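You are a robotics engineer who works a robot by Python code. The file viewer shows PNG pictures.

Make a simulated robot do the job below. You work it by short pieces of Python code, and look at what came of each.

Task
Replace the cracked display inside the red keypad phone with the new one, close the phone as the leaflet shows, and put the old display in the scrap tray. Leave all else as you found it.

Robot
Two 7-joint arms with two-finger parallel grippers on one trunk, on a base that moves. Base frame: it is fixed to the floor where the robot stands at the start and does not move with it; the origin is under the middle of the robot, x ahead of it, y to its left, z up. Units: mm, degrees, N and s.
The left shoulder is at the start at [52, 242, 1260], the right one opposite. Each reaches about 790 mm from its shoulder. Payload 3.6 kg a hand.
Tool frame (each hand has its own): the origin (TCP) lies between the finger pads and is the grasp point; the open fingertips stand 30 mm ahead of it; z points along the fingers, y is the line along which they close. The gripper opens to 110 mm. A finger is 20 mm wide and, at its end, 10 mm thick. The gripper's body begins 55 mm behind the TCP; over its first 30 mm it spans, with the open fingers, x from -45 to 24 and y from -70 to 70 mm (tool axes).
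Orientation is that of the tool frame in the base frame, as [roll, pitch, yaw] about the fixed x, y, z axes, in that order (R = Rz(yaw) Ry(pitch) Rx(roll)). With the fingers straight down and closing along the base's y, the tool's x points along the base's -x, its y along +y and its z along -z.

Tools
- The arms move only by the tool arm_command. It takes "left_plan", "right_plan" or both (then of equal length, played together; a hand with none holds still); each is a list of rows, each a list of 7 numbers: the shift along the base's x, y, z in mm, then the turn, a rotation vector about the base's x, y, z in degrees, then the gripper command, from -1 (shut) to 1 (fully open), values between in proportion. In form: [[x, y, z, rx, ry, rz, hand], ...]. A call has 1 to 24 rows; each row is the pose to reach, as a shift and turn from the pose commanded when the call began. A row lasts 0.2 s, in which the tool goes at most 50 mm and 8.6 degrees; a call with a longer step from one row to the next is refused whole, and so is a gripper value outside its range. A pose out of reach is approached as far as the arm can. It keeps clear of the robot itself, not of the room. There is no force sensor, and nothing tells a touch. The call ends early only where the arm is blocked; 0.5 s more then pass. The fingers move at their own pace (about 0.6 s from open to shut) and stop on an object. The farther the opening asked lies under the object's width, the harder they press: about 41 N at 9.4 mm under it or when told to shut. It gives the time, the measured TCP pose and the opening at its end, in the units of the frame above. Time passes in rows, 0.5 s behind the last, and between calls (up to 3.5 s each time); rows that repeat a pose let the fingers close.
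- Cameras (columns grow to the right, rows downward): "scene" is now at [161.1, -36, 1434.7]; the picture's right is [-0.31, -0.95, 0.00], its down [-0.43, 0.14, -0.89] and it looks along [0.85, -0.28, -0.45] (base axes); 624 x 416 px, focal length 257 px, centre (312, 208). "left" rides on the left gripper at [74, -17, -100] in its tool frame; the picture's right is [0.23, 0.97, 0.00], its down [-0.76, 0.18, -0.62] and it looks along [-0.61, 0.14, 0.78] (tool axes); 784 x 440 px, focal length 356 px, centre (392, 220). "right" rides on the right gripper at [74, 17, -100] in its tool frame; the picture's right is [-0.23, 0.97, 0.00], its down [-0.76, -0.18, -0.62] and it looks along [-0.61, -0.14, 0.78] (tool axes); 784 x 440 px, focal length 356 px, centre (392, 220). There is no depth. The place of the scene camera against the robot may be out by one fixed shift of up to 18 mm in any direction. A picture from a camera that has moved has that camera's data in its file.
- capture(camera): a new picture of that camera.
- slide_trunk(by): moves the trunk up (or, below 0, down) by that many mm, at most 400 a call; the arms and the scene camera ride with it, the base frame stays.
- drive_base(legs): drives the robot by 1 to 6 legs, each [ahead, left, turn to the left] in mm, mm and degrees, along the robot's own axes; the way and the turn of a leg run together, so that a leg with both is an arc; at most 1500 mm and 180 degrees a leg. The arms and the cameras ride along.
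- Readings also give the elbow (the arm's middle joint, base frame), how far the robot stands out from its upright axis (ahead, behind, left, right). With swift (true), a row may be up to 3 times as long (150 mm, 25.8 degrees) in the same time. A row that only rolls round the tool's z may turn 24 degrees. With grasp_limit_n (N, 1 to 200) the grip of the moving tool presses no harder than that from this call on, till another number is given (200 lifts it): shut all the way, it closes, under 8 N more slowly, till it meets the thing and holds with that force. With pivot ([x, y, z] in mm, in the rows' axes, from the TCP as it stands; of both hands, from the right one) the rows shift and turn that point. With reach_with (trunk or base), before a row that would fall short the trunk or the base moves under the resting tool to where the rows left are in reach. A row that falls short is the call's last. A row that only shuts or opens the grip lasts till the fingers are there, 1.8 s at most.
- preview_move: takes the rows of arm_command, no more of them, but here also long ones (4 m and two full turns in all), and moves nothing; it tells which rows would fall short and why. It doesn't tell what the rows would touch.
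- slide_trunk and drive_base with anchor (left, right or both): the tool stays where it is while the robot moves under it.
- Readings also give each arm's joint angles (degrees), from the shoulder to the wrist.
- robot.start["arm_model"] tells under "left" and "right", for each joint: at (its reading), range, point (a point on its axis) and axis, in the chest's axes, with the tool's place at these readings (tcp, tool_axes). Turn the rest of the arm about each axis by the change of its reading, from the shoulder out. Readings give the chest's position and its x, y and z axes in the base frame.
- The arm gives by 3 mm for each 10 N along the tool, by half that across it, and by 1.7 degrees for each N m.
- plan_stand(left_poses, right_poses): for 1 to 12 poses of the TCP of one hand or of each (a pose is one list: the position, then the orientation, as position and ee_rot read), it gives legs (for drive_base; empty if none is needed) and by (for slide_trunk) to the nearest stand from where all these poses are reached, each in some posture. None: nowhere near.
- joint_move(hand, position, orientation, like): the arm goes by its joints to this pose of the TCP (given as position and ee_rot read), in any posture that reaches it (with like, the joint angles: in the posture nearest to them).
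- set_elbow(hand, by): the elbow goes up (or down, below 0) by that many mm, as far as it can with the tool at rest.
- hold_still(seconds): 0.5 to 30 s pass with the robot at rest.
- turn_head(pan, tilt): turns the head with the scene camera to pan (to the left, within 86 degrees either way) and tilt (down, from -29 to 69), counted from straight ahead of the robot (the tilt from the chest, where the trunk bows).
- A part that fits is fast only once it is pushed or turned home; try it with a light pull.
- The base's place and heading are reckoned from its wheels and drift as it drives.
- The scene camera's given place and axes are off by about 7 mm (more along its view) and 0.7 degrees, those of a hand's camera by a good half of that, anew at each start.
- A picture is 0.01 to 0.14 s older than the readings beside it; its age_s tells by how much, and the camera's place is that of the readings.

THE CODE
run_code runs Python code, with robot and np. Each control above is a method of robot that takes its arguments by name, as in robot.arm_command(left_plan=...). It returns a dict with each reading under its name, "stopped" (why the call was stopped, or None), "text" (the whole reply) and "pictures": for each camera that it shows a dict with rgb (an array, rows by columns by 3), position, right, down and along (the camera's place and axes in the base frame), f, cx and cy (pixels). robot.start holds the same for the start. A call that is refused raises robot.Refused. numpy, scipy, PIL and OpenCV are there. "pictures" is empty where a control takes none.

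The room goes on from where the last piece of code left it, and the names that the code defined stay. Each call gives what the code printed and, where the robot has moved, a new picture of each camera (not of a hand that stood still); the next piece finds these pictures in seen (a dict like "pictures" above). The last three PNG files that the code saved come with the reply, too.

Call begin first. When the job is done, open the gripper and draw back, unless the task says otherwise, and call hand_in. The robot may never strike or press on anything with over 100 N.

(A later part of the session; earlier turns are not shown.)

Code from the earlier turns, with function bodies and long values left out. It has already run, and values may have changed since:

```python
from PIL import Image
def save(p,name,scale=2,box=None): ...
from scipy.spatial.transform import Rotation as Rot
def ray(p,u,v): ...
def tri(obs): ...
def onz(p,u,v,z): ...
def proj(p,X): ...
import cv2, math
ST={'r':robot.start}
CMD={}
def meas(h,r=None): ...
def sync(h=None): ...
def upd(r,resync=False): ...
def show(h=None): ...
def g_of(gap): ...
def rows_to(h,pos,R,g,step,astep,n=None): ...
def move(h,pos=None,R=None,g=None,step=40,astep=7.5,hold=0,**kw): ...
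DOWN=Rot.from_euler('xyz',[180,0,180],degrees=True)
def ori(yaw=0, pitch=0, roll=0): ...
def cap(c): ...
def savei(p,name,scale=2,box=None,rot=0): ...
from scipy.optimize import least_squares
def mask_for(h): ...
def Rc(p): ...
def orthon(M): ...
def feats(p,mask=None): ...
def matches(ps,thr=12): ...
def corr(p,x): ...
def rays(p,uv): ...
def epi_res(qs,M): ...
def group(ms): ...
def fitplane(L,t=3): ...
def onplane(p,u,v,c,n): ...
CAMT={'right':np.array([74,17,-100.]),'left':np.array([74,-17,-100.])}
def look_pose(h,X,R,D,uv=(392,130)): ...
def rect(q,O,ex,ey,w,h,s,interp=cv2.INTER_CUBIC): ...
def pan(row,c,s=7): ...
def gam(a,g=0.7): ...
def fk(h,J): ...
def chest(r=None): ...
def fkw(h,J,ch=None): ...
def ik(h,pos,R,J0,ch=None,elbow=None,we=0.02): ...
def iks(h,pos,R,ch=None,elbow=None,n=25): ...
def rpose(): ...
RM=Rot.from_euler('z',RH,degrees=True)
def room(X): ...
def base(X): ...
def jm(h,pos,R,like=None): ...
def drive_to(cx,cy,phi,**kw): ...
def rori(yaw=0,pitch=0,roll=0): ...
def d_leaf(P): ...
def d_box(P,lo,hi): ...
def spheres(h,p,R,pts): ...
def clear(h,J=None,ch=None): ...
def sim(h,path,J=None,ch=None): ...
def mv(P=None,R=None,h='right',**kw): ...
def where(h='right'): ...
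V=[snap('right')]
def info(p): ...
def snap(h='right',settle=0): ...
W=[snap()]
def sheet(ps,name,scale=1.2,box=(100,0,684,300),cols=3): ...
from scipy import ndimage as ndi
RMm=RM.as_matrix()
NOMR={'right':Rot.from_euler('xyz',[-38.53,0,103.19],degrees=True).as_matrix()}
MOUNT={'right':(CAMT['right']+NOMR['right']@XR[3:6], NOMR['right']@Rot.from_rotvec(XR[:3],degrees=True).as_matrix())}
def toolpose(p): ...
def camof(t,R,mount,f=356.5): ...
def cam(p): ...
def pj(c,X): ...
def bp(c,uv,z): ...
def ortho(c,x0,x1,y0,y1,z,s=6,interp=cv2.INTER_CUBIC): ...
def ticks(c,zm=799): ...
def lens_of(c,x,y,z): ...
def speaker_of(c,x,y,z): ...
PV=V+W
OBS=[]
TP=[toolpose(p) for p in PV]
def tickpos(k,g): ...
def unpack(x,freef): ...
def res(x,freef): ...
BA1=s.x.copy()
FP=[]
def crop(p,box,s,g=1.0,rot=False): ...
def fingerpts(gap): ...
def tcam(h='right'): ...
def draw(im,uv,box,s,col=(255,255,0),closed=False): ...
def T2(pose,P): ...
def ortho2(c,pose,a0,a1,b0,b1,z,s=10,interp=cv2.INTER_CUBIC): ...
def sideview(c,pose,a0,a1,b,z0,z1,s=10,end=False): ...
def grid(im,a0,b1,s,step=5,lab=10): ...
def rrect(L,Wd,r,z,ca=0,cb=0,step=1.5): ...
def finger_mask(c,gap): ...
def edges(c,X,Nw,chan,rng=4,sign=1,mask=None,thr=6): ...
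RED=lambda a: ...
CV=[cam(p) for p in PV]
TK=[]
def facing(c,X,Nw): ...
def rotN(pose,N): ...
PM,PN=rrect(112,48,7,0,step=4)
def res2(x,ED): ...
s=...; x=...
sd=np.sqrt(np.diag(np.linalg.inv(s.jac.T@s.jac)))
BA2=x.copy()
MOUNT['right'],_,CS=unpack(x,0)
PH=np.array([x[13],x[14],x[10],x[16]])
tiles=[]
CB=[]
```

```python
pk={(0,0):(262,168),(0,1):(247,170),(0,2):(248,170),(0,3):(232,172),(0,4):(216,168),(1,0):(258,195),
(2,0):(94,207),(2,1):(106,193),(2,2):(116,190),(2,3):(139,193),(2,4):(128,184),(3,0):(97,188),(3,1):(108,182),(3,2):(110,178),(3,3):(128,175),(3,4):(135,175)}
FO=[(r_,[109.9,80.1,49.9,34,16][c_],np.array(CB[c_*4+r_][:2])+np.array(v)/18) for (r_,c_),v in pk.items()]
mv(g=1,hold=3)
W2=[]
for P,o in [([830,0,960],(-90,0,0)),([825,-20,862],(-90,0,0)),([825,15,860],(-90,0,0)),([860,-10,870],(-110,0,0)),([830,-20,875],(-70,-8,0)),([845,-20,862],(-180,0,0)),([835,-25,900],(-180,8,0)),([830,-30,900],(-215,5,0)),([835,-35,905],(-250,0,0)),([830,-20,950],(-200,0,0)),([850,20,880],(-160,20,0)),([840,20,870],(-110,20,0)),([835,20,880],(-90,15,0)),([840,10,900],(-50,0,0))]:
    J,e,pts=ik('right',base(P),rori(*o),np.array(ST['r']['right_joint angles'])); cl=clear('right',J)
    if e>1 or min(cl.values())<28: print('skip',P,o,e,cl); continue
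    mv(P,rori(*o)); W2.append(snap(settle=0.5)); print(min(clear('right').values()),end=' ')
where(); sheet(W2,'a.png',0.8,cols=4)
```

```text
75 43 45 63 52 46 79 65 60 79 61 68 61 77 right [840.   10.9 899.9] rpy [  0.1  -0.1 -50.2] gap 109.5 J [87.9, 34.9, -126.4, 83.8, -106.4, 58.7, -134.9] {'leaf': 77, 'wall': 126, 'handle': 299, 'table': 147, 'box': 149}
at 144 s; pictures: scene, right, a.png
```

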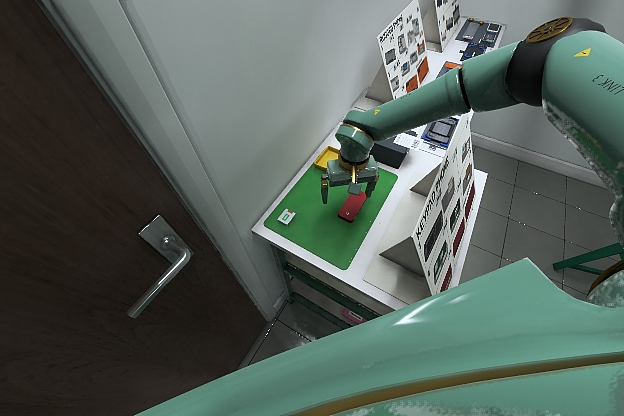

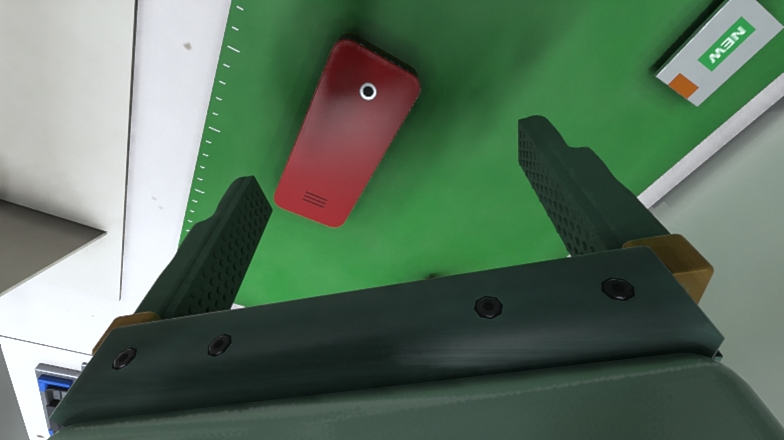

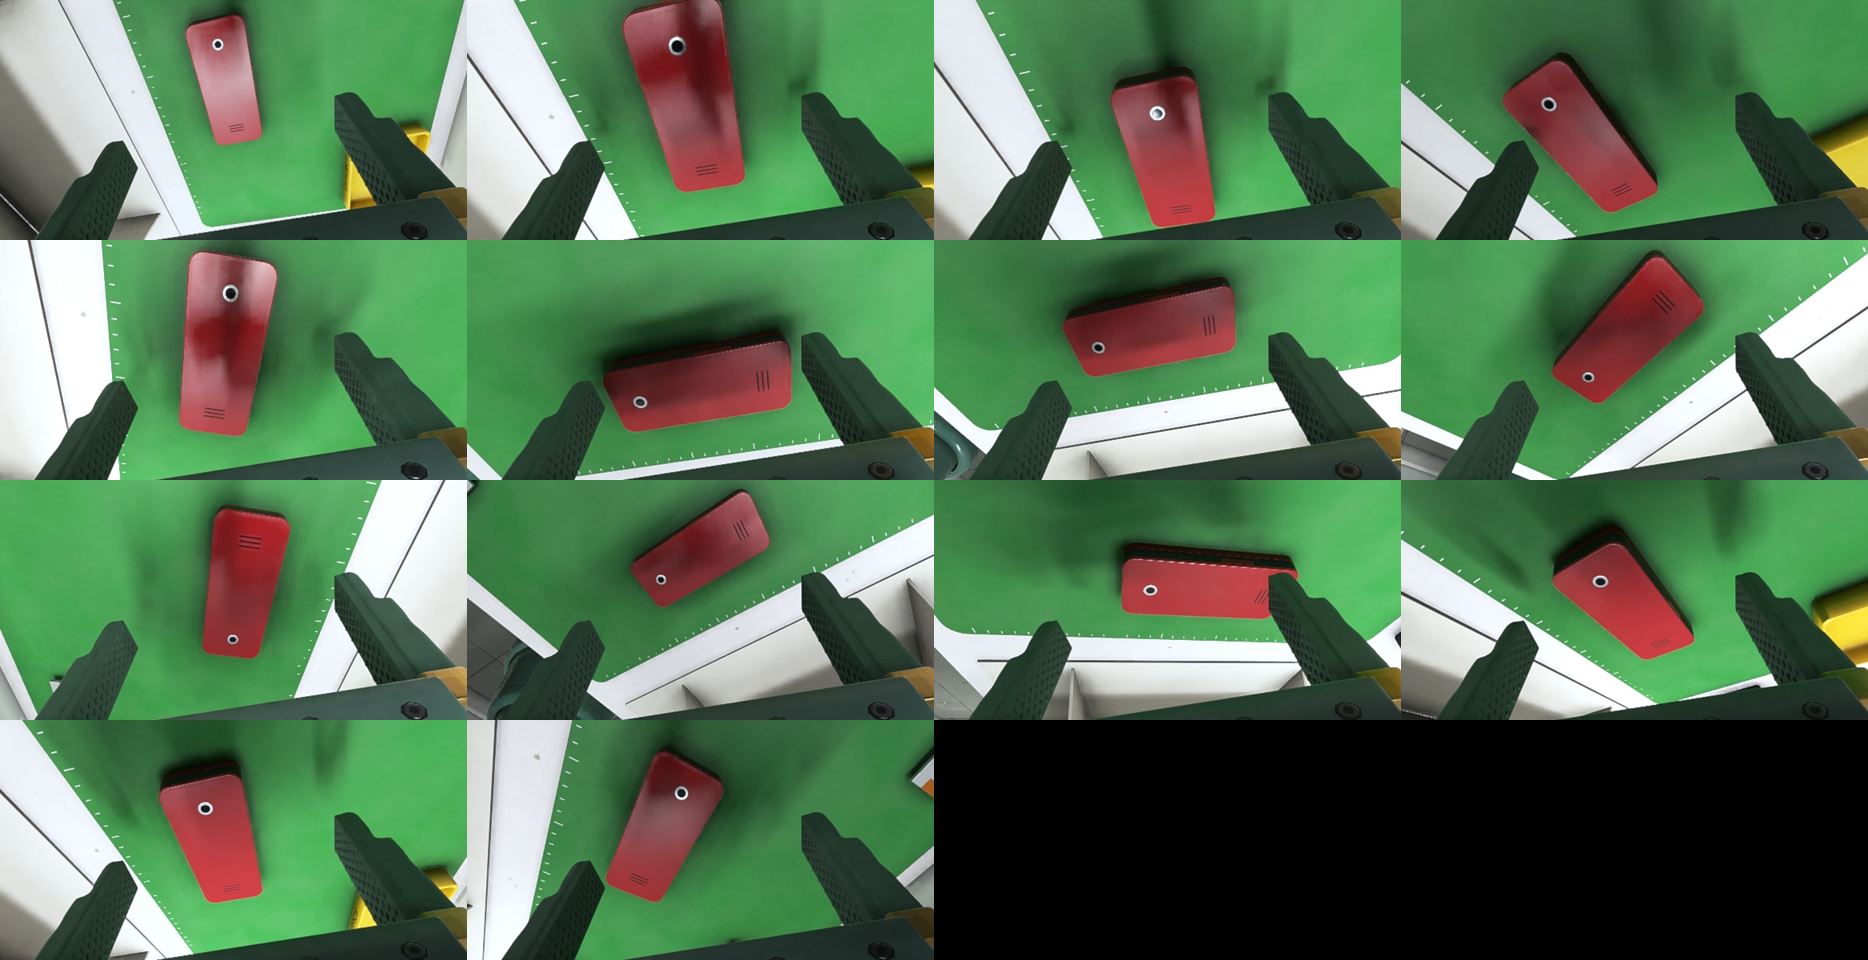

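```python
PV=V+W+W2; TP=[toolpose(p) for p in PV]; CV=[cam(p) for p in PV]; OBS=[]; TK=[]
import warnings; warnings.filterwarnings('ignore')
for c in CV:
    l=lens_of(c,824.7,20.2,817.5); sp=speaker_of(c,822.7,-58.1,817.5)
    if sp is not None and (not np.isfinite(sp).all() or np.linalg.norm(bp(c,sp,817.5)[:2]-bp(c,l,817.5)[:2]-[-2,-78.3])>1.6 or c['Rt'][2,2]>-0.95): sp=None
    o=dict(lens=l,sp=sp,t=ticks(c,802.7)); OBS.append(o)
    ks=np.array([round((t[1][1]-3.7)/10.15) for t in o['t']]); uv=np.array([t[0] for t in o['t']]); ok=np.array([np.linalg.norm(t[1][:2]-tickpos([k],BA2[7:13])[0,:2])<3.5 for t,k in zip(o['t'],ks)])
    TK.append((ks[ok],uv[ok]))
NV=len(PV); NG=28
def pjk(c,X):
    d=(np.asarray(X,float)-c['C'])@c['R']; n=d[...,:2]/d[...,2:3]
    return np.array([392,220])+c.get('pp',0)+c['f']*n*(1+c.get('k',0)*(n**2).sum(-1,keepdims=True))
def unpack3(x,fr):
    m=(CAMT['right']+x[0:3],NOMR['right']@Rot.from_rotvec(x[3:6],degrees=True).as_matrix()); f=356.5*(1+x[6]*fr[0]/100); cs=[]
    for i,(t,R) in enumerate(TP+[(np.zeros(3),np.eye(3))]):
        d=x[NG+6*i:NG+6+6*i] if i<NV else np.zeros(6)
        c=camof(t+d[:3],Rot.from_rotvec(d[3:],degrees=True).as_matrix()@R,m,f); c['k']=x[22]*fr[1]/100; c['pp']=x[26:28]*fr[2]; cs.append(c)
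    return m,f,cs
def rob(e): return e/np.sqrt(np.sqrt(1+(e/2)**2))
def res3(x,ED,fr):
    m,f,cs=unpack3(x,fr); e=[x[0:3]/5,x[3:6]/0.6,[x[6]/2,x[22]/3,x[21]/0.3,(x[24]-10)/0.5,(x[25]-30)/0.3],x[26:28]/2]
    pose=x[13:17]; dL,dW,dz=x[19:22]
    Xm=T2(pose,PM+PN*[dL,dW,0]+[0,0,dz-0.3])
    for r_,gap,uv in FO:
        e.append((pjk(cs[-1],[x[24]*(1 if r_ in (0,2) else -1),(1 if r_<2 else -1)*(gap/2+x[23]),x[25]])-uv)/0.3)
    for i,c in enumerate(cs[:-1]):
        d=x[NG+6*i:NG+6+6*i]; e+=[d[:3]/0.5,d[3:]/0.06]
        e.append(rob((pjk(c,tickpos(TK[i][0],x[7:13]))-TK[i][1]).ravel()/0.35))
        e.append(rob((pjk(c,T2(pose,[x[17],0,0.1]))-OBS[i]['lens'])/0.25))
        if OBS[i]['sp'] is not None: e.append(rob((pjk(c,T2(pose,[x[18],0,0]))-OBS[i]['sp'])/0.3))
        if ED: 
            E,n,ok=ED[i]; e.append(rob(((pjk(c,Xm[ok])-E[ok])*n[ok]).sum(1)/0.4))
    return np.concatenate(e)
x=np.r_[BA2[:19],.6,.2,0,0,0.8,10,30,0,0,np.zeros(6*NV)]; x[6]=0
x=least_squares(res3,x,args=(None,(0,0,0))).x
m,f,cs=unpack3(x,(0,0,0)); ED=[]
for c,p in zip(cs,PV):
    c['rgb']=np.asarray(p['rgb']).astype('uint8'); c['hand']='right'
    X=T2(x[13:17],PM+PN*[x[19],x[20],0]+[0,0,-.3]); Nw=rotN(x[13:17],PN); E,n,ok,st=edges(c,X,Nw,RED,3,1,finger_mask(c,110)); ok&=facing(c,X,Nw)<0.0; ED.append((E,n,ok))
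SOL={}
for fr in ((0,0,0),(1,0,0),(1,1,1)):
    s=least_squares(res3,x,args=(ED,fr)); y=s.x; SOL[fr]=y; sd=np.sqrt(np.diag(np.linalg.inv(s.jac.T@s.jac)))
    print(fr,'cost',round(s.cost,1),len(s.fun),'\n mount',y[:7],sd[:7],'\n ticks',y[7:13],'phone',y[13:22],'\n k,rec,w,z,pp',y[22:28],sd[22:28],'dev rms',y[NG:].reshape(-1,6).std(0))
```

```text
Traceback (most recent call last):
  File "code34", line 42, in <module>
    s=least_squares(res3,x,args=(ED,fr)); y=s.x; SOL[fr]=y; sd=np.sqrt(np.diag(np.linalg.inv(s.jac.T@s.jac)))
                                                                               ~~~~~~~~~~~~~^^^^^^^^^^^^^^^
numpy.linalg.LinAlgError: Singular matrix
at 144 s; pictures: none, as the robot has not moved
```

```python
print(np.where(abs(s.jac).sum(0)==0)[0], np.isfinite(s.fun).all(), s.x[:28])
for fr in ((0,0,0),(1,0,0),(1,1,1)):
    xx=x.copy(); xx[abs(xx)<1e-3]=1e-2
    s=least_squares(res3,xx,args=(ED,fr)); y=s.x; SOL[fr]=y; sd=np.sqrt(np.diag(np.linalg.pinv(s.jac.T@s.jac)))
    print(fr,'cost',round(s.cost,1),len(s.fun),'\n mount',y[:7],sd[:7],'\n ticks',y[7:13],'phone',y[13:22],'\n k,rec,w,z,pp',y[22:28],sd[22:28],'dev rms',y[NG:].reshape(-1,6).std(0))
```

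```text
[19 20] True [  1.19   3.26  -1.9   -0.15   0.23  -0.12   0.   754.48   3.81   1.24 803.73   9.95   1.51 843.45 846.43 818.48 -91.28 826.45 903.14   0.6    0.2    0.
   0.     0.82   9.7   30.06  -0.    -0.  ]
(0, 0, 0) cost 380.8 1389 
 mount [ 1.19  3.26 -1.9  -0.15  0.23 -0.12  0.  ] [0.15 0.12 0.34 0.03 0.04 0.04 2.  ] 
 ticks [754.48   3.81   1.24 803.73   9.95   1.51] phone [ 881.14 2533.91  818.48  -91.28 2514.35 2591.03    0.6     0.2     0.  ] 
 k,rec,w,z,pp [ 0.    0.82  9.7  30.06  0.    0.  ] [3.   0.06 0.04 0.27 2.   2.  ] dev rms [0.45 0.35 0.5  0.02 0.02 0.04]
(1, 0, 0) cost 380.3 1389 
 mount [ 1.31  3.29 -2.   -0.16  0.23 -0.12  0.11] [0.19 0.12 0.36 0.03 0.04 0.04 0.11] 
 ticks [754.51   3.83   1.24 803.77   9.95   1.51] phone [ 881.12 2533.82  818.49  -91.28 2514.25 2590.93    0.6     0.2     0.  ] 
 k,rec,w,z,pp [-0.    0.82  9.7  30.08 -0.   -0.  ] [3.   0.06 0.04 0.27 2.   2.  ] dev rms [0.45 0.35 0.5  0.02 0.02 0.03]
(1, 1, 1) cost 380.0 1389 
 mount [ 1.41  3.33 -2.12 -0.23  0.24 -0.12  0.22] [0.24 0.14 0.41 0.1  0.05 0.04 0.19] 
 ticks [754.57   3.82   1.25 803.79   9.94   1.51] phone [ 860.03 1584.    818.49  -91.28 1564.21 1640.84    0.6     0.2    -0.  ] 
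 k,rec,w,z,pp [ 0.    0.82  9.7  30.1   0.12  0.45] [0.08 0.06 0.04 0.28 0.24 0.67] dev rms [0.45 0.35 0.5  0.02 0.02 0.03]
at 144 s; pictures: none, as the robot has not moved
```

```python
x=SOL[(0,0,0)].copy(); lens=T2(x[13:17],[x[17],0,0]); dd=x[18]-x[17]; x[17]=-38; x[18]=-38+dd; x[13:15]=T2([*lens,x[16]],[38,0,0])[:2]; x[19:22]=0.01; print(x[13:19])
for it in range(2):
    m,f,cs=unpack3(x,(0,0,0)); ED=[]
    for c,p in zip(cs,PV):
        c['rgb']=np.asarray(p['rgb']).astype('uint8'); c['hand']='right'
        X=T2(x[13:17],PM+PN*[x[19],x[20],0]+[0,0,-.3]); Nw=rotN(x[13:17],PN); E,n,ok,st=edges(c,X,Nw,RED,3,1,finger_mask(c,110)); ok&=facing(c,X,Nw)<0.0; ED.append((E,n,ok))
    s=least_squares(res3,x,args=(ED,(0,0,0))); x=s.x
y=x; sd=np.sqrt(np.diag(np.linalg.pinv(s.jac.T@s.jac)))
print('cost',round(s.cost,1),len(s.fun),'\n mount',y[:7],sd[:7],'\n ticks',y[7:13],sd[7:13],'phone',y[13:22],'\n k,rec,w,z,pp',y[22:28],'dev rms',y[NG:].reshape(-1,6).std(0))
BA3=x.copy(); MOUNT['right'],_,CS=unpack3(x,(0,0,0))
for c,p in zip(CS,PV): c['rgb']=np.asarray(p['rgb']).astype('uint8'); c['hand']='right'
PH=np.array([x[13],x[14],x[10],x[16]]); PH0=PH.copy(); print(PH,x[15]-x[10])
D=np.array([TP[i][0]+x[NG+6*i:NG+3+6*i]-RMm.T@p['cmd'][0] for i,p in enumerate(PV) if 'cmd' in p]); print(D.T, D.mean(0),D.std(0))
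DR=np.array([(Rot.from_rotvec(x[NG+3+6*i:NG+6+6*i],degrees=True)*Rot.from_matrix(TP[i][1])*(RM.inv()*p['cmd'][1]).inv()).as_rotvec(degrees=True) for i,p in enumerate(PV) if 'cmd' in p]); print(DR.mean(0),DR.std(0))
```

```text
[824.17 -17.81 818.48 -91.28 -38.    38.68]
cost 653.5 2906 
 mount [ 2.48  3.57 -4.75 -0.15  0.23 -0.11 -0.  ] [0.12 0.11 0.31 0.02 0.04 0.04 2.  ] 
 ticks [752.45   3.69   1.25 802.41  10.18   1.55] [0.15 0.13 0.05 0.3  0.01 0.03] phone [823.68 -18.27 817.46 -91.27 -38.7   39.71   0.73   0.29   0.07] 
 k,rec,w,z,pp [ 0.    1.35  9.88 29.38  0.   -0.  ] dev rms [0.47 0.8  0.77 0.03 0.03 0.04]
[823.68 -18.27 802.41 -91.27] 15.05504223724381
[[ 0.19 -0.07 -0.05  0.32 -0.42 -0.39  0.13 -0.09  0.89 -0.27  0.69  0.64 -1.56  0.66  0.59  0.01 -0.51 -0.41 -0.57 -0.72 -0.94  0.43 -0.62 -0.57 -0.49]
 [ 0.36  1.58 -0.39 -0.11 -0.21 -0.91  0.64  0.67  0.1   0.52  0.9   0.9  -1.47 -0.92 -0.99 -0.25 -0.5  -0.83 -0.66 -0.61 -0.17  0.7   0.01 -0.29  1.05]
 [ 0.95 -1.11 -0.76 -0.69 -0.58 -1.04 -0.27 -0.96 -1.95 -0.77 -0.12  1.75  0.55  0.69  0.19 -0.98 -0.33 -1.14 -1.15 -1.19  0.36 -0.03 -0.55 -0.67 -0.25]] [-0.13 -0.03 -0.4 ] [0.58 0.75 0.8 ]
[0.05 0.06 0.04] [0.15 0.11 0.11]
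at 144 s; pictures: none, as the robot has not moved
```

```python
x=SOL[(0,0,0)].copy(); lens=T2(x[13:17],[x[17],0,0]); dd=x[18]-x[17]; x[17]=-38; x[18]=-38+dd; x[13:15]=T2([*lens,x[16]],[38,0,0])[:2]; BA3=x.copy()
MOUNT['right'],_,CS=unpack3(x,(0,0,0)); CS=CS[:-1]
for c,p in zip(CS,PV): c['rgb']=np.asarray(p['rgb']).astype('uint8'); c['hand']='right'
def sd_rrect(Q,L,Wd,r):
    d=abs(Q[:,:2])-[L/2-r,Wd/2-r]; return np.linalg.norm(np.maximum(d,0),axis=1)+np.minimum(d.max(1),0)-r
def inv2(pose,X):
    d=np.asarray(X,float)-pose[:3]; c_,s_=np.cos(np.radians(pose[3])),np.sin(np.radians(pose[3]))
    return np.stack([c_*d[...,0]+s_*d[...,1],-s_*d[...,0]+c_*d[...,1],d[...,2]],-1)
ED=[]
for c in CS:
    X=T2(x[13:17],PM+[0,0,-.3]); Nw=rotN(x[13:17],PN); E,n,ok,st=edges(c,X,Nw,RED,3,1,finger_mask(c,110)); ok&=facing(c,X,Nw)<0.0; ED.append(E[ok])
f=lambda y: np.concatenate([sd_rrect(inv2(y[:4],bp(c,E,y[2])),*y[4:7]) for c,E in zip(CS,ED)])
s=least_squares(f,np.r_[x[13:17],112,48,7],loss='soft_l1',f_scale=0.2); print(s.x,s.fun.std(),'lens',inv2(s.x[:4],lens),'mat',x[10])
PH=np.array([s.x[0],s.x[1],x[10],s.x[3]]); PH0=PH.copy()
D=np.array([TP[i][0]+x[NG+6*i:NG+3+6*i]-RMm.T@p['cmd'][0] for i,p in enumerate(PV) if 'cmd' in p]); print(D.T, D.mean(0),D.std(0))
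Image.fromarray(np.vstack([grid(gam(sideview(CS[i],PH,-65,65,s.x[5]/2,-4,18,14),.5),-65,18,14) for i in (10,9,23)]+[np.hstack([grid(gam(sideview(CS[i],PH,-32.5,32.5,-s.x[4]/2,-4,18,14,True),.5),-32.5,18,14) for i in (11,25)])])).save('a.png')
```

```text
[824.19 -17.62 818.35 -91.25 111.16  47.53   8.25] 0.10937080062699717 lens [-37.82   0.01   0.13] mat 803.7314715488027
[[ 0.04  0.09 -0.05  0.29 -0.36  0.02 -0.31 -0.4   0.71  0.07  0.7   0.77 -1.21  1.   -0.01  0.38 -0.85 -0.4  -0.41 -0.44 -0.88 -0.03 -0.71 -0.31 -0.26]
 [ 0.12  1.35 -0.04  0.27  0.25 -0.53 -0.33  0.17  0.11 -0.17 -0.44  0.74 -1.23 -1.4  -0.96 -0.08  0.25  0.04  0.55  0.75  0.6   0.5  -0.36 -0.71  0.69]
 [ 0.63 -0.89 -0.63 -0.45 -0.66 -0.99 -1.18 -0.43 -0.86  0.3  -0.31  0.35  1.06  1.33  0.53 -0.71  0.19 -1.31 -1.38 -1.33 -0.84  0.17  0.01 -0.35 -0.3 ]] [-0.1   0.01 -0.32] [0.53 0.64 0.73]
at 144 s; pictures: a.png
```

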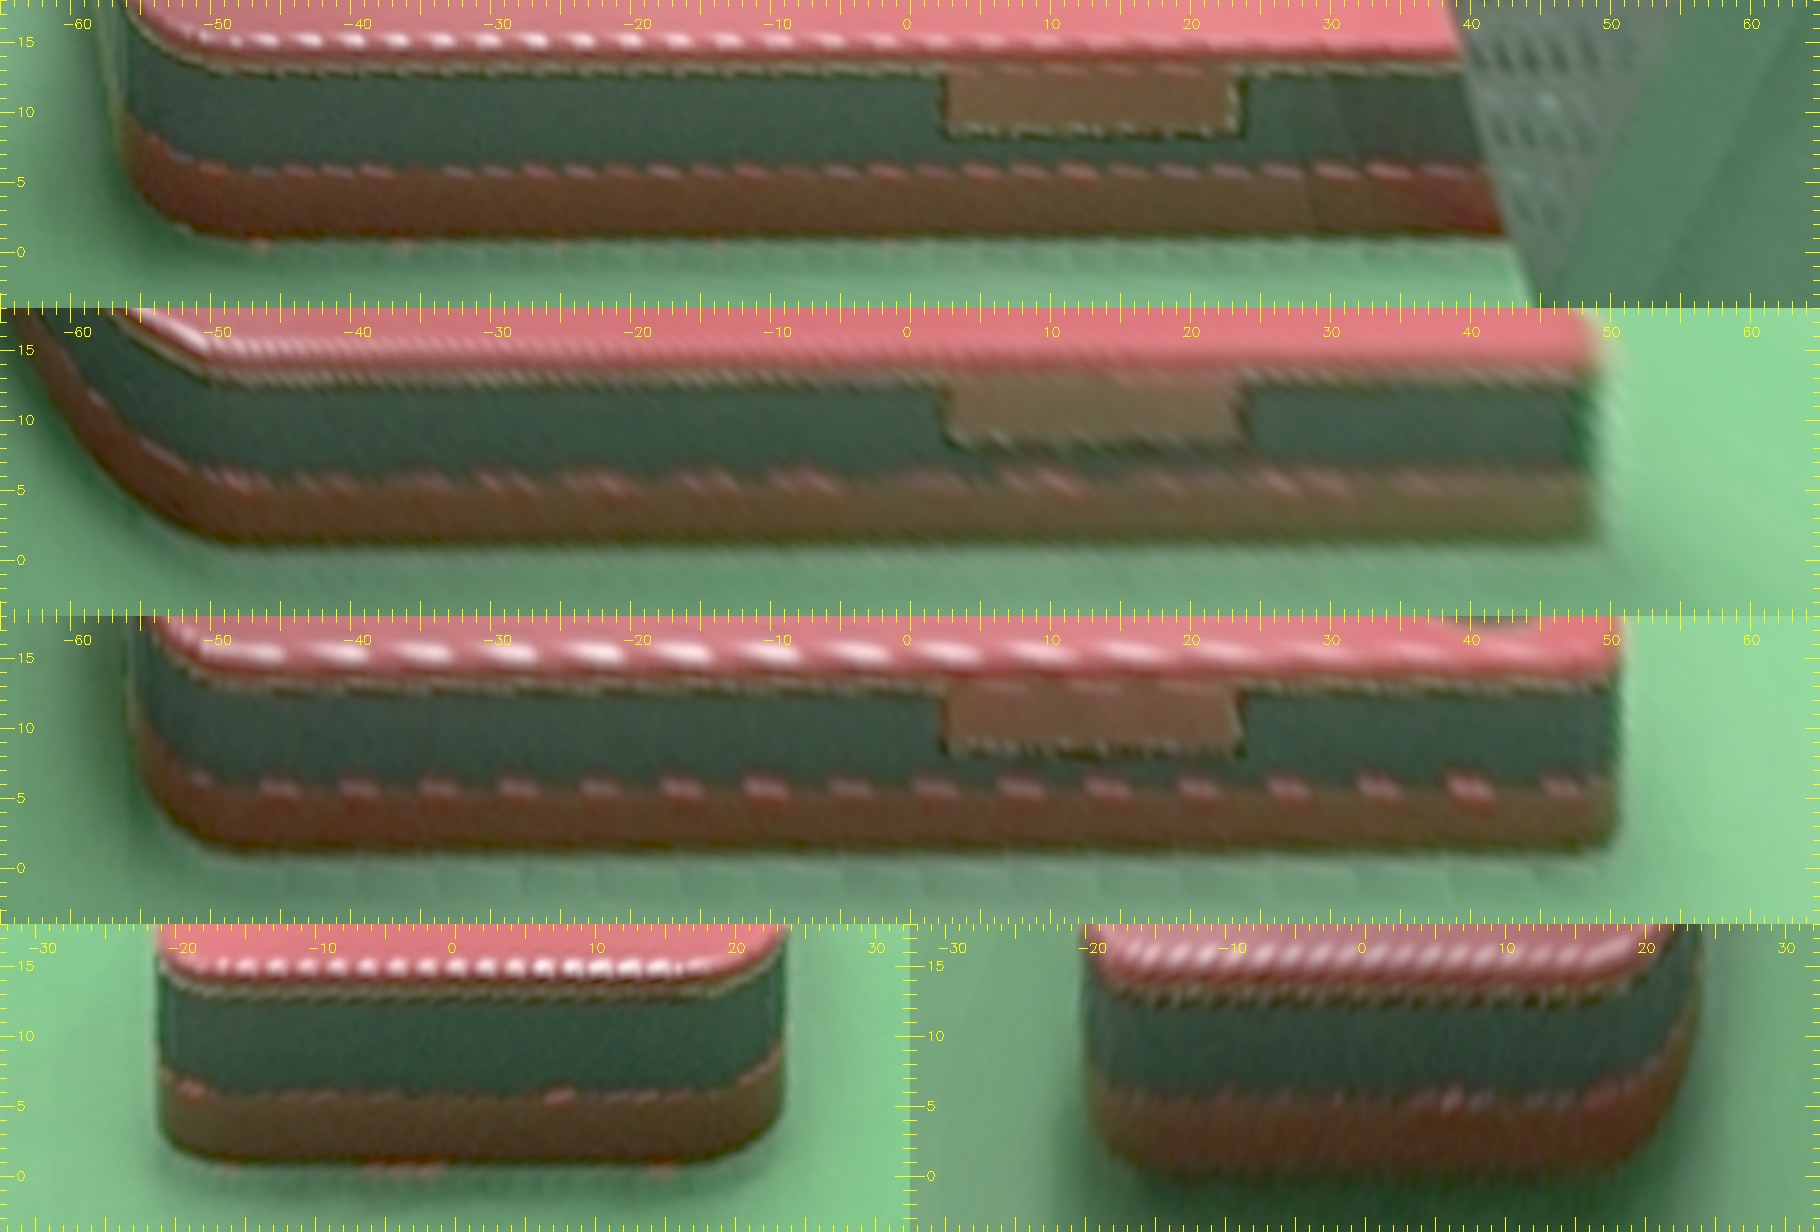

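```python
s=least_squares(lambda z: np.r_[res3(z,None,(0,0,0)),(z[11]-10)/0.003,(z[17]+38)/0.01],BA3); BA4=s.x.copy(); print(BA4[:19],BA4[23:26])
MOUNT['right'],_,CS=unpack3(BA4,(0,0,0)); CS=CS[:-1]
for c,p in zip(CS,PV): c['rgb']=np.asarray(p['rgb']).astype('uint8'); c['hand']='right'
f=lambda y: np.concatenate([sd_rrect(inv2(y[:4],bp(c,E,y[2])),*y[4:7]) for c,E in zip(CS,ED)])
s=least_squares(f,np.r_[BA4[13:17],112,48,8],loss='soft_l1',f_scale=0.2); print(s.x)
ZM=BA4[10]; PH=np.array([s.x[0],s.x[1],ZM,s.x[3]]); PH0=PH.copy(); COV=tuple(s.x[4:7]); HTOP=s.x[2]-ZM; print(PH,HTOP); TICK=BA4[7:13].copy()
def fit(c,pose0,feats,gap,free=(0,1,2,3),rngs=(5,3,2),zprior=None,dbg=None,pts=None):
    """feats: list of (P,N,chan,sign,mode) in the part's frame; mode 'far' keeps only edges that face away, 'near' only facing ones"""
    pose=np.array(pose0,float); mask=finger_mask(c,gap)
    if 'mask' in c: mask=np.minimum(mask,c['mask'])
    for rg in rngs:
        L=[]
        for P,N,chan,sign,mode in feats:
            X=T2(pose,P); Nw=rotN(pose,N); E,n,ok,st=edges(c,X,Nw,chan,rg,sign,mask); fc=facing(c,X,Nw)
            if mode=='far': ok&=fc<0.02
            if mode=='near': ok&=fc>0.05
            L.append((P[ok],E[ok],n[ok]))
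        P=np.vstack([l[0] for l in L]);E=np.vstack([l[1] for l in L]);n=np.vstack([l[2] for l in L])
        def f(d):
            q=pose.copy(); q[list(free)]+=d; e=((pj(c,T2(q,P))-E)*n).sum(1)
            return np.r_[e,0 if zprior is None else (q[2]-zprior[0])/zprior[1]*0.5]
        s=least_squares(f,np.zeros(len(free)),loss='cauchy',f_scale=0.4,x_scale=1.0); pose[list(free)]+=s.x
    J=s.jac; sd=np.sqrt(np.diag(np.linalg.pinv(J.T@J)))*0.5
    if dbg is not None: dbg.update(E=E,uv=pj(c,T2(pose,P)),res=s.fun[:-1])
    return pose,dict(n=len(P),rms=round(float(np.median(abs(s.fun[:-1]))),2),sd=sd.round(2))
def circ(r,z,ca=0,cb=0,n=24):
    t=np.linspace(0,2*np.pi,n,endpoint=False); N=np.c_[np.cos(t),np.sin(t),0*t]; return N*r+[ca,cb,z],N
BLUE=lambda a:a[...,2]
LUM=lambda a:a.mean(-1)
F_PHONE=[(*rrect(*COV,HTOP),RED,1,'far'),(*circ(4.3,HTOP+.15,-38),BLUE,1,'all')]
def tool_in(c,pose):
    """fingertip centre and tool yaw in the part's frame"""
    tip=c['t']+c['Rt']@[0,0,30]; q=inv2(pose,tip); e=Rot.from_matrix(c['Rt']@DOWN.inv().as_matrix()).as_euler('xyz',degrees=True)
    return np.r_[q,(e[2]-pose[3]+180)%360-180,e[0],e[1]]
def cmdr(h='right'): return RMm.T@CMD[h][0]
def cmdyaw(h='right'): return (RM.inv()*CMD[h][1]*DOWN.inv()).as_euler('xyz',degrees=True)[2]
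def above(pose,a,b,z,dyaw=0): return T2(pose,[a,b,z+30]),rori(pose[3]+dyaw)
mv(*above(PH,13,0,25),g=g_of(72))
for z in (10,4,2,1,0.3,-0.4,-1.1,-1.8):
    mv(*above(PH,13,0,z),step=8); p=snap(settle=0.5); c=cam(p); q,inf=fit(c,PH,F_PHONE,p['gap']); print(z,tool_in(c,q),inf,(q-PH))
mv(*above(PH,13,0,20)); where()
```

```text
[  1.43   3.31  -2.46  -0.15   0.23  -0.12  -0.   754.08   3.79   1.24 803.46  10.     1.52 824.08 -17.76 818.28 -91.28 -38.    39.02] [ 0.92  9.73 29.92]
[824.09 -17.74 818.15 -91.25 111.64  47.73   8.29]
[824.09 -17.74 803.46 -91.25] 14.693150627172827
10 [12.88 -0.16 10.25 -0.16 -0.09  0.02] {'n': 187, 'rms': 0.01, 'sd': array([0.02, 0.09, 0.09, 0.04])} [0.35 0.17 0.4  0.  ]
4 [12.36 -0.02  3.4  -0.14 -0.16 -0.05] {'n': 189, 'rms': 0.12, 'sd': array([0.02, 0.09, 0.08, 0.04])} [-0.12 -0.08  0.2  -0.01]
2 [12.8  -0.16  1.98 -0.15 -0.1  -0.01] {'n': 189, 'rms': 0.0, 'sd': array([0.02, 0.09, 0.08, 0.04])} [0.16 0.42 0.24 0.  ]
1 [12.82  0.09  0.6  -0.13 -0.12 -0.05] {'n': 189, 'rms': 0.11, 'sd': array([0.02, 0.07, 0.07, 0.04])} [ 0.11  0.07 -0.41  0.01]
0.3 [12.17 -0.34  0.24 -0.16 -0.08 -0.01] {'n': 190, 'rms': 0.03, 'sd': array([0.02, 0.09, 0.08, 0.04])} [-0.02  0.8   0.02 -0.01]
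-0.4 [12.36 -0.25  0.05 -0.15  0.02 -0.01] {'n': 190, 'rms': 0.12, 'sd': array([0.02, 0.09, 0.08, 0.04])} [-0.03  0.8   0.04 -0.02]
-1.1 [12.29 -0.26  0.06 -0.14  0.01 -0.06] {'n': 190, 'rms': 0.09, 'sd': array([0.02, 0.08, 0.07, 0.04])} [ 0.18 -0.57  0.07  0.01]
-1.8 [12.29 -0.26  0.07 -0.14  0.01 -0.06] {'n': 190, 'rms': 0.12, 'sd': array([0.02, 0.08, 0.08, 0.04])} [ 0.18 -0.57  0.07  0.02]
right [822.8 -29.5 851.9] rpy [ -0.1   0.  -91.4] gap 71.7 J [78.3, 35.2, -121.2, 70.4, -104.3, 56.8, -105.4] {'leaf': 36, 'wall': 150, 'handle': 314, 'table': 100, 'box': 121}
at 155 s; pictures: scene, right
```

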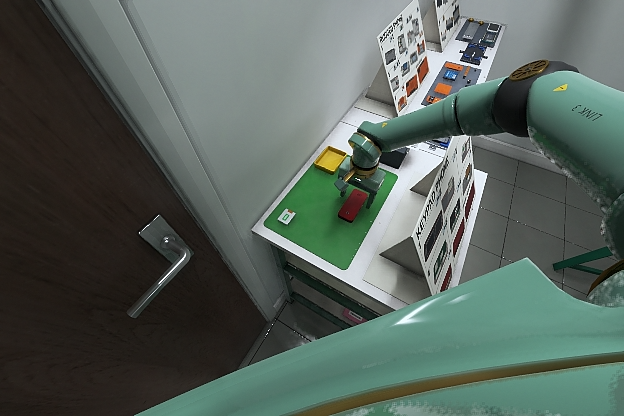

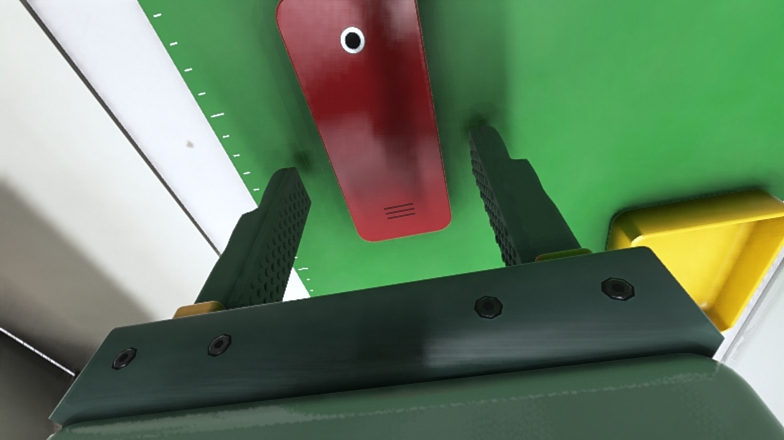

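```python
def nudge(d,dyaw=0,h='right',**kw):
    R=Rot.from_euler('z',dyaw,degrees=True)*CMD[h][1]
    return mv(cmdr(h)+np.array(d,float),R,h=h,**kw)
def look(pose,feats,settle=0.5,h='right',**kw):
    p=snap(h,settle=settle); c=cam(p); c['gap']=p['gap']; q,inf=fit(c,pose,feats,p['gap'],**kw); return p,c,q,inf
def servo(pose,feats,tgt,tol=(.15,.15,.2,.15),n=6,gain=0.85,h='right',**kw):
    tgt=np.array(tgt,float)
    for i in range(n):
        p,c,q,inf=look(pose,feats,h=h,**kw); cur=tool_in(c,q); e=tgt-cur[:4]; e[3]=(e[3]+180)%360-180
        print('  at',cur,inf['n'],inf['rms'])
        if (abs(e)<tol).all() or i==n-1: break
        if inf['n']<25 or abs(e[:3]).max()>5: print('  suspicious'); break
        e=e*gain; nudge(rotN(q,e[:3]),e[3],h=h)
    return p,c,q,cur
def grip(force,h='right'):
    r=mv(g=-1,h=h,hold=2,grasp_limit_n=force); g0=r[h+'_finger_gap']
    for k in range(6):
        r=upd(robot.hold_still(seconds=0.6)); g1=r[h+'_finger_gap']
        if abs(g1-g0)<0.12: break
        g0=g1
    print('gap',g1); return g1
def opento(gap,h='right'):
    r=mv(g=g_of(gap),h=h,hold=3); print('gap',r[h+'_finger_gap'])
opento(54)
mv(*above(PH,13,0,9.4),step=8)
p,c,q,cur=servo(PH,F_PHONE,[13,0,9.4,0])
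G0=c
grip(10)
p,c,q,inf=look(PH,F_PHONE); print(tool_in(c,q),inf); G1=c
nudge([0,0,4],step=1)
p,c,q,inf=look(PH+[0,0,2,0],F_PHONE,rngs=(8,4,2)); print(tool_in(c,q),q-PH,inf,p['gap']); G2=c
Image.fromarray(np.hstack([crop(a,(250,0,520,260),3.4,0.6) for a in (G1,G2)])).save('a.png')
```

```text
gap 53.5
  at [12.95 -0.94  9.37 -0.16 -0.18 -0.01] 167 0.12
  at [12.52  0.12  9.09  0.34 -0.1  -0.02] 171 0.11
  at [13.17 -0.65  8.67 -0.17 -0.13 -0.02] 172 0.12
  at [12.72  0.39  9.36 -0.16 -0.12 -0.02] 171 0.01
  at [13.48 -0.33  9.95 -0.17 -0.12 -0.05] 172 0.01
  at [13.05  0.95  9.9   0.36 -0.14 -0.02] 171 0.12
gap 47.3
[13.7  -0.05  9.53  0.22 -0.16 -0.01] {'n': 132, 'rms': 0.02, 'sd': array([0.04, 0.11, 0.11, 0.05])}
[13.73 -0.06  9.52  0.21 -0.14  0.01] [2.13 0.64 3.09 0.14] {'n': 132, 'rms': 0.03, 'sd': array([0.04, 0.11, 0.11, 0.05])} 47.3
at 166 s; pictures: scene, right, a.png
```

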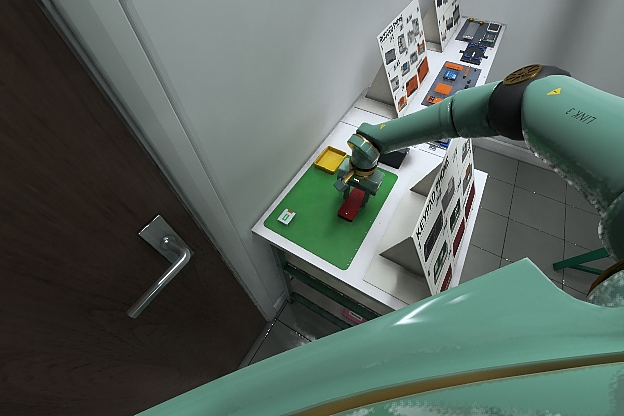

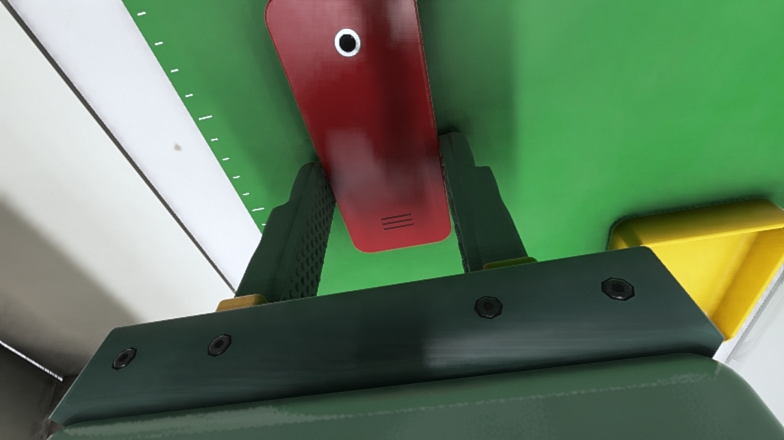

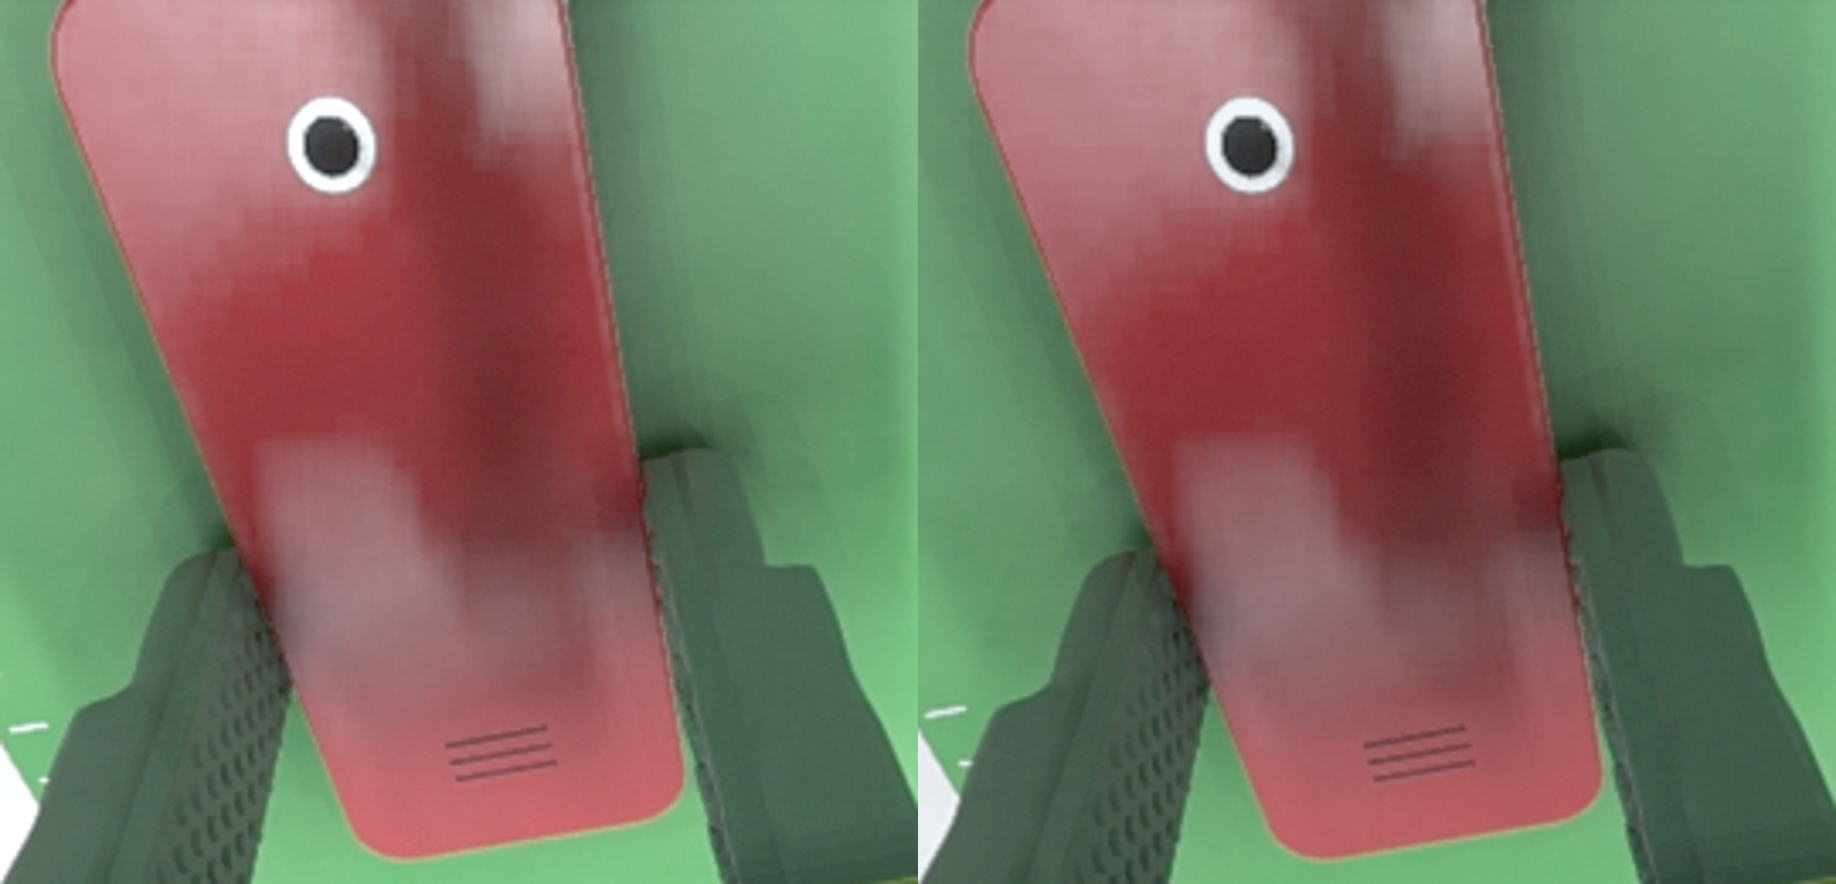

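```python
nudge([0,0,5],step=2)
sc=cap('scene')
nudge([12,0,0],step=4)
p,c,q,inf=look(PH+[14,0,8,0],F_PHONE,rngs=(8,4,2)); print(tool_in(c,q),q-PH,inf,p['gap']); G3=c
Image.fromarray(crop(c,(200,0,560,260),4,0.6)).save('a.png'); save(sc,'b.png',10,(320,160,400,235))
```

```text
[13.68 -0.08  9.56  0.21 -0.14 -0.01] [14.    0.48  8.51  0.15] {'n': 132, 'rms': 0.02, 'sd': array([0.04, 0.11, 0.11, 0.05])} 47.3
at 168 s; pictures: scene, right, a.png, b.png
```

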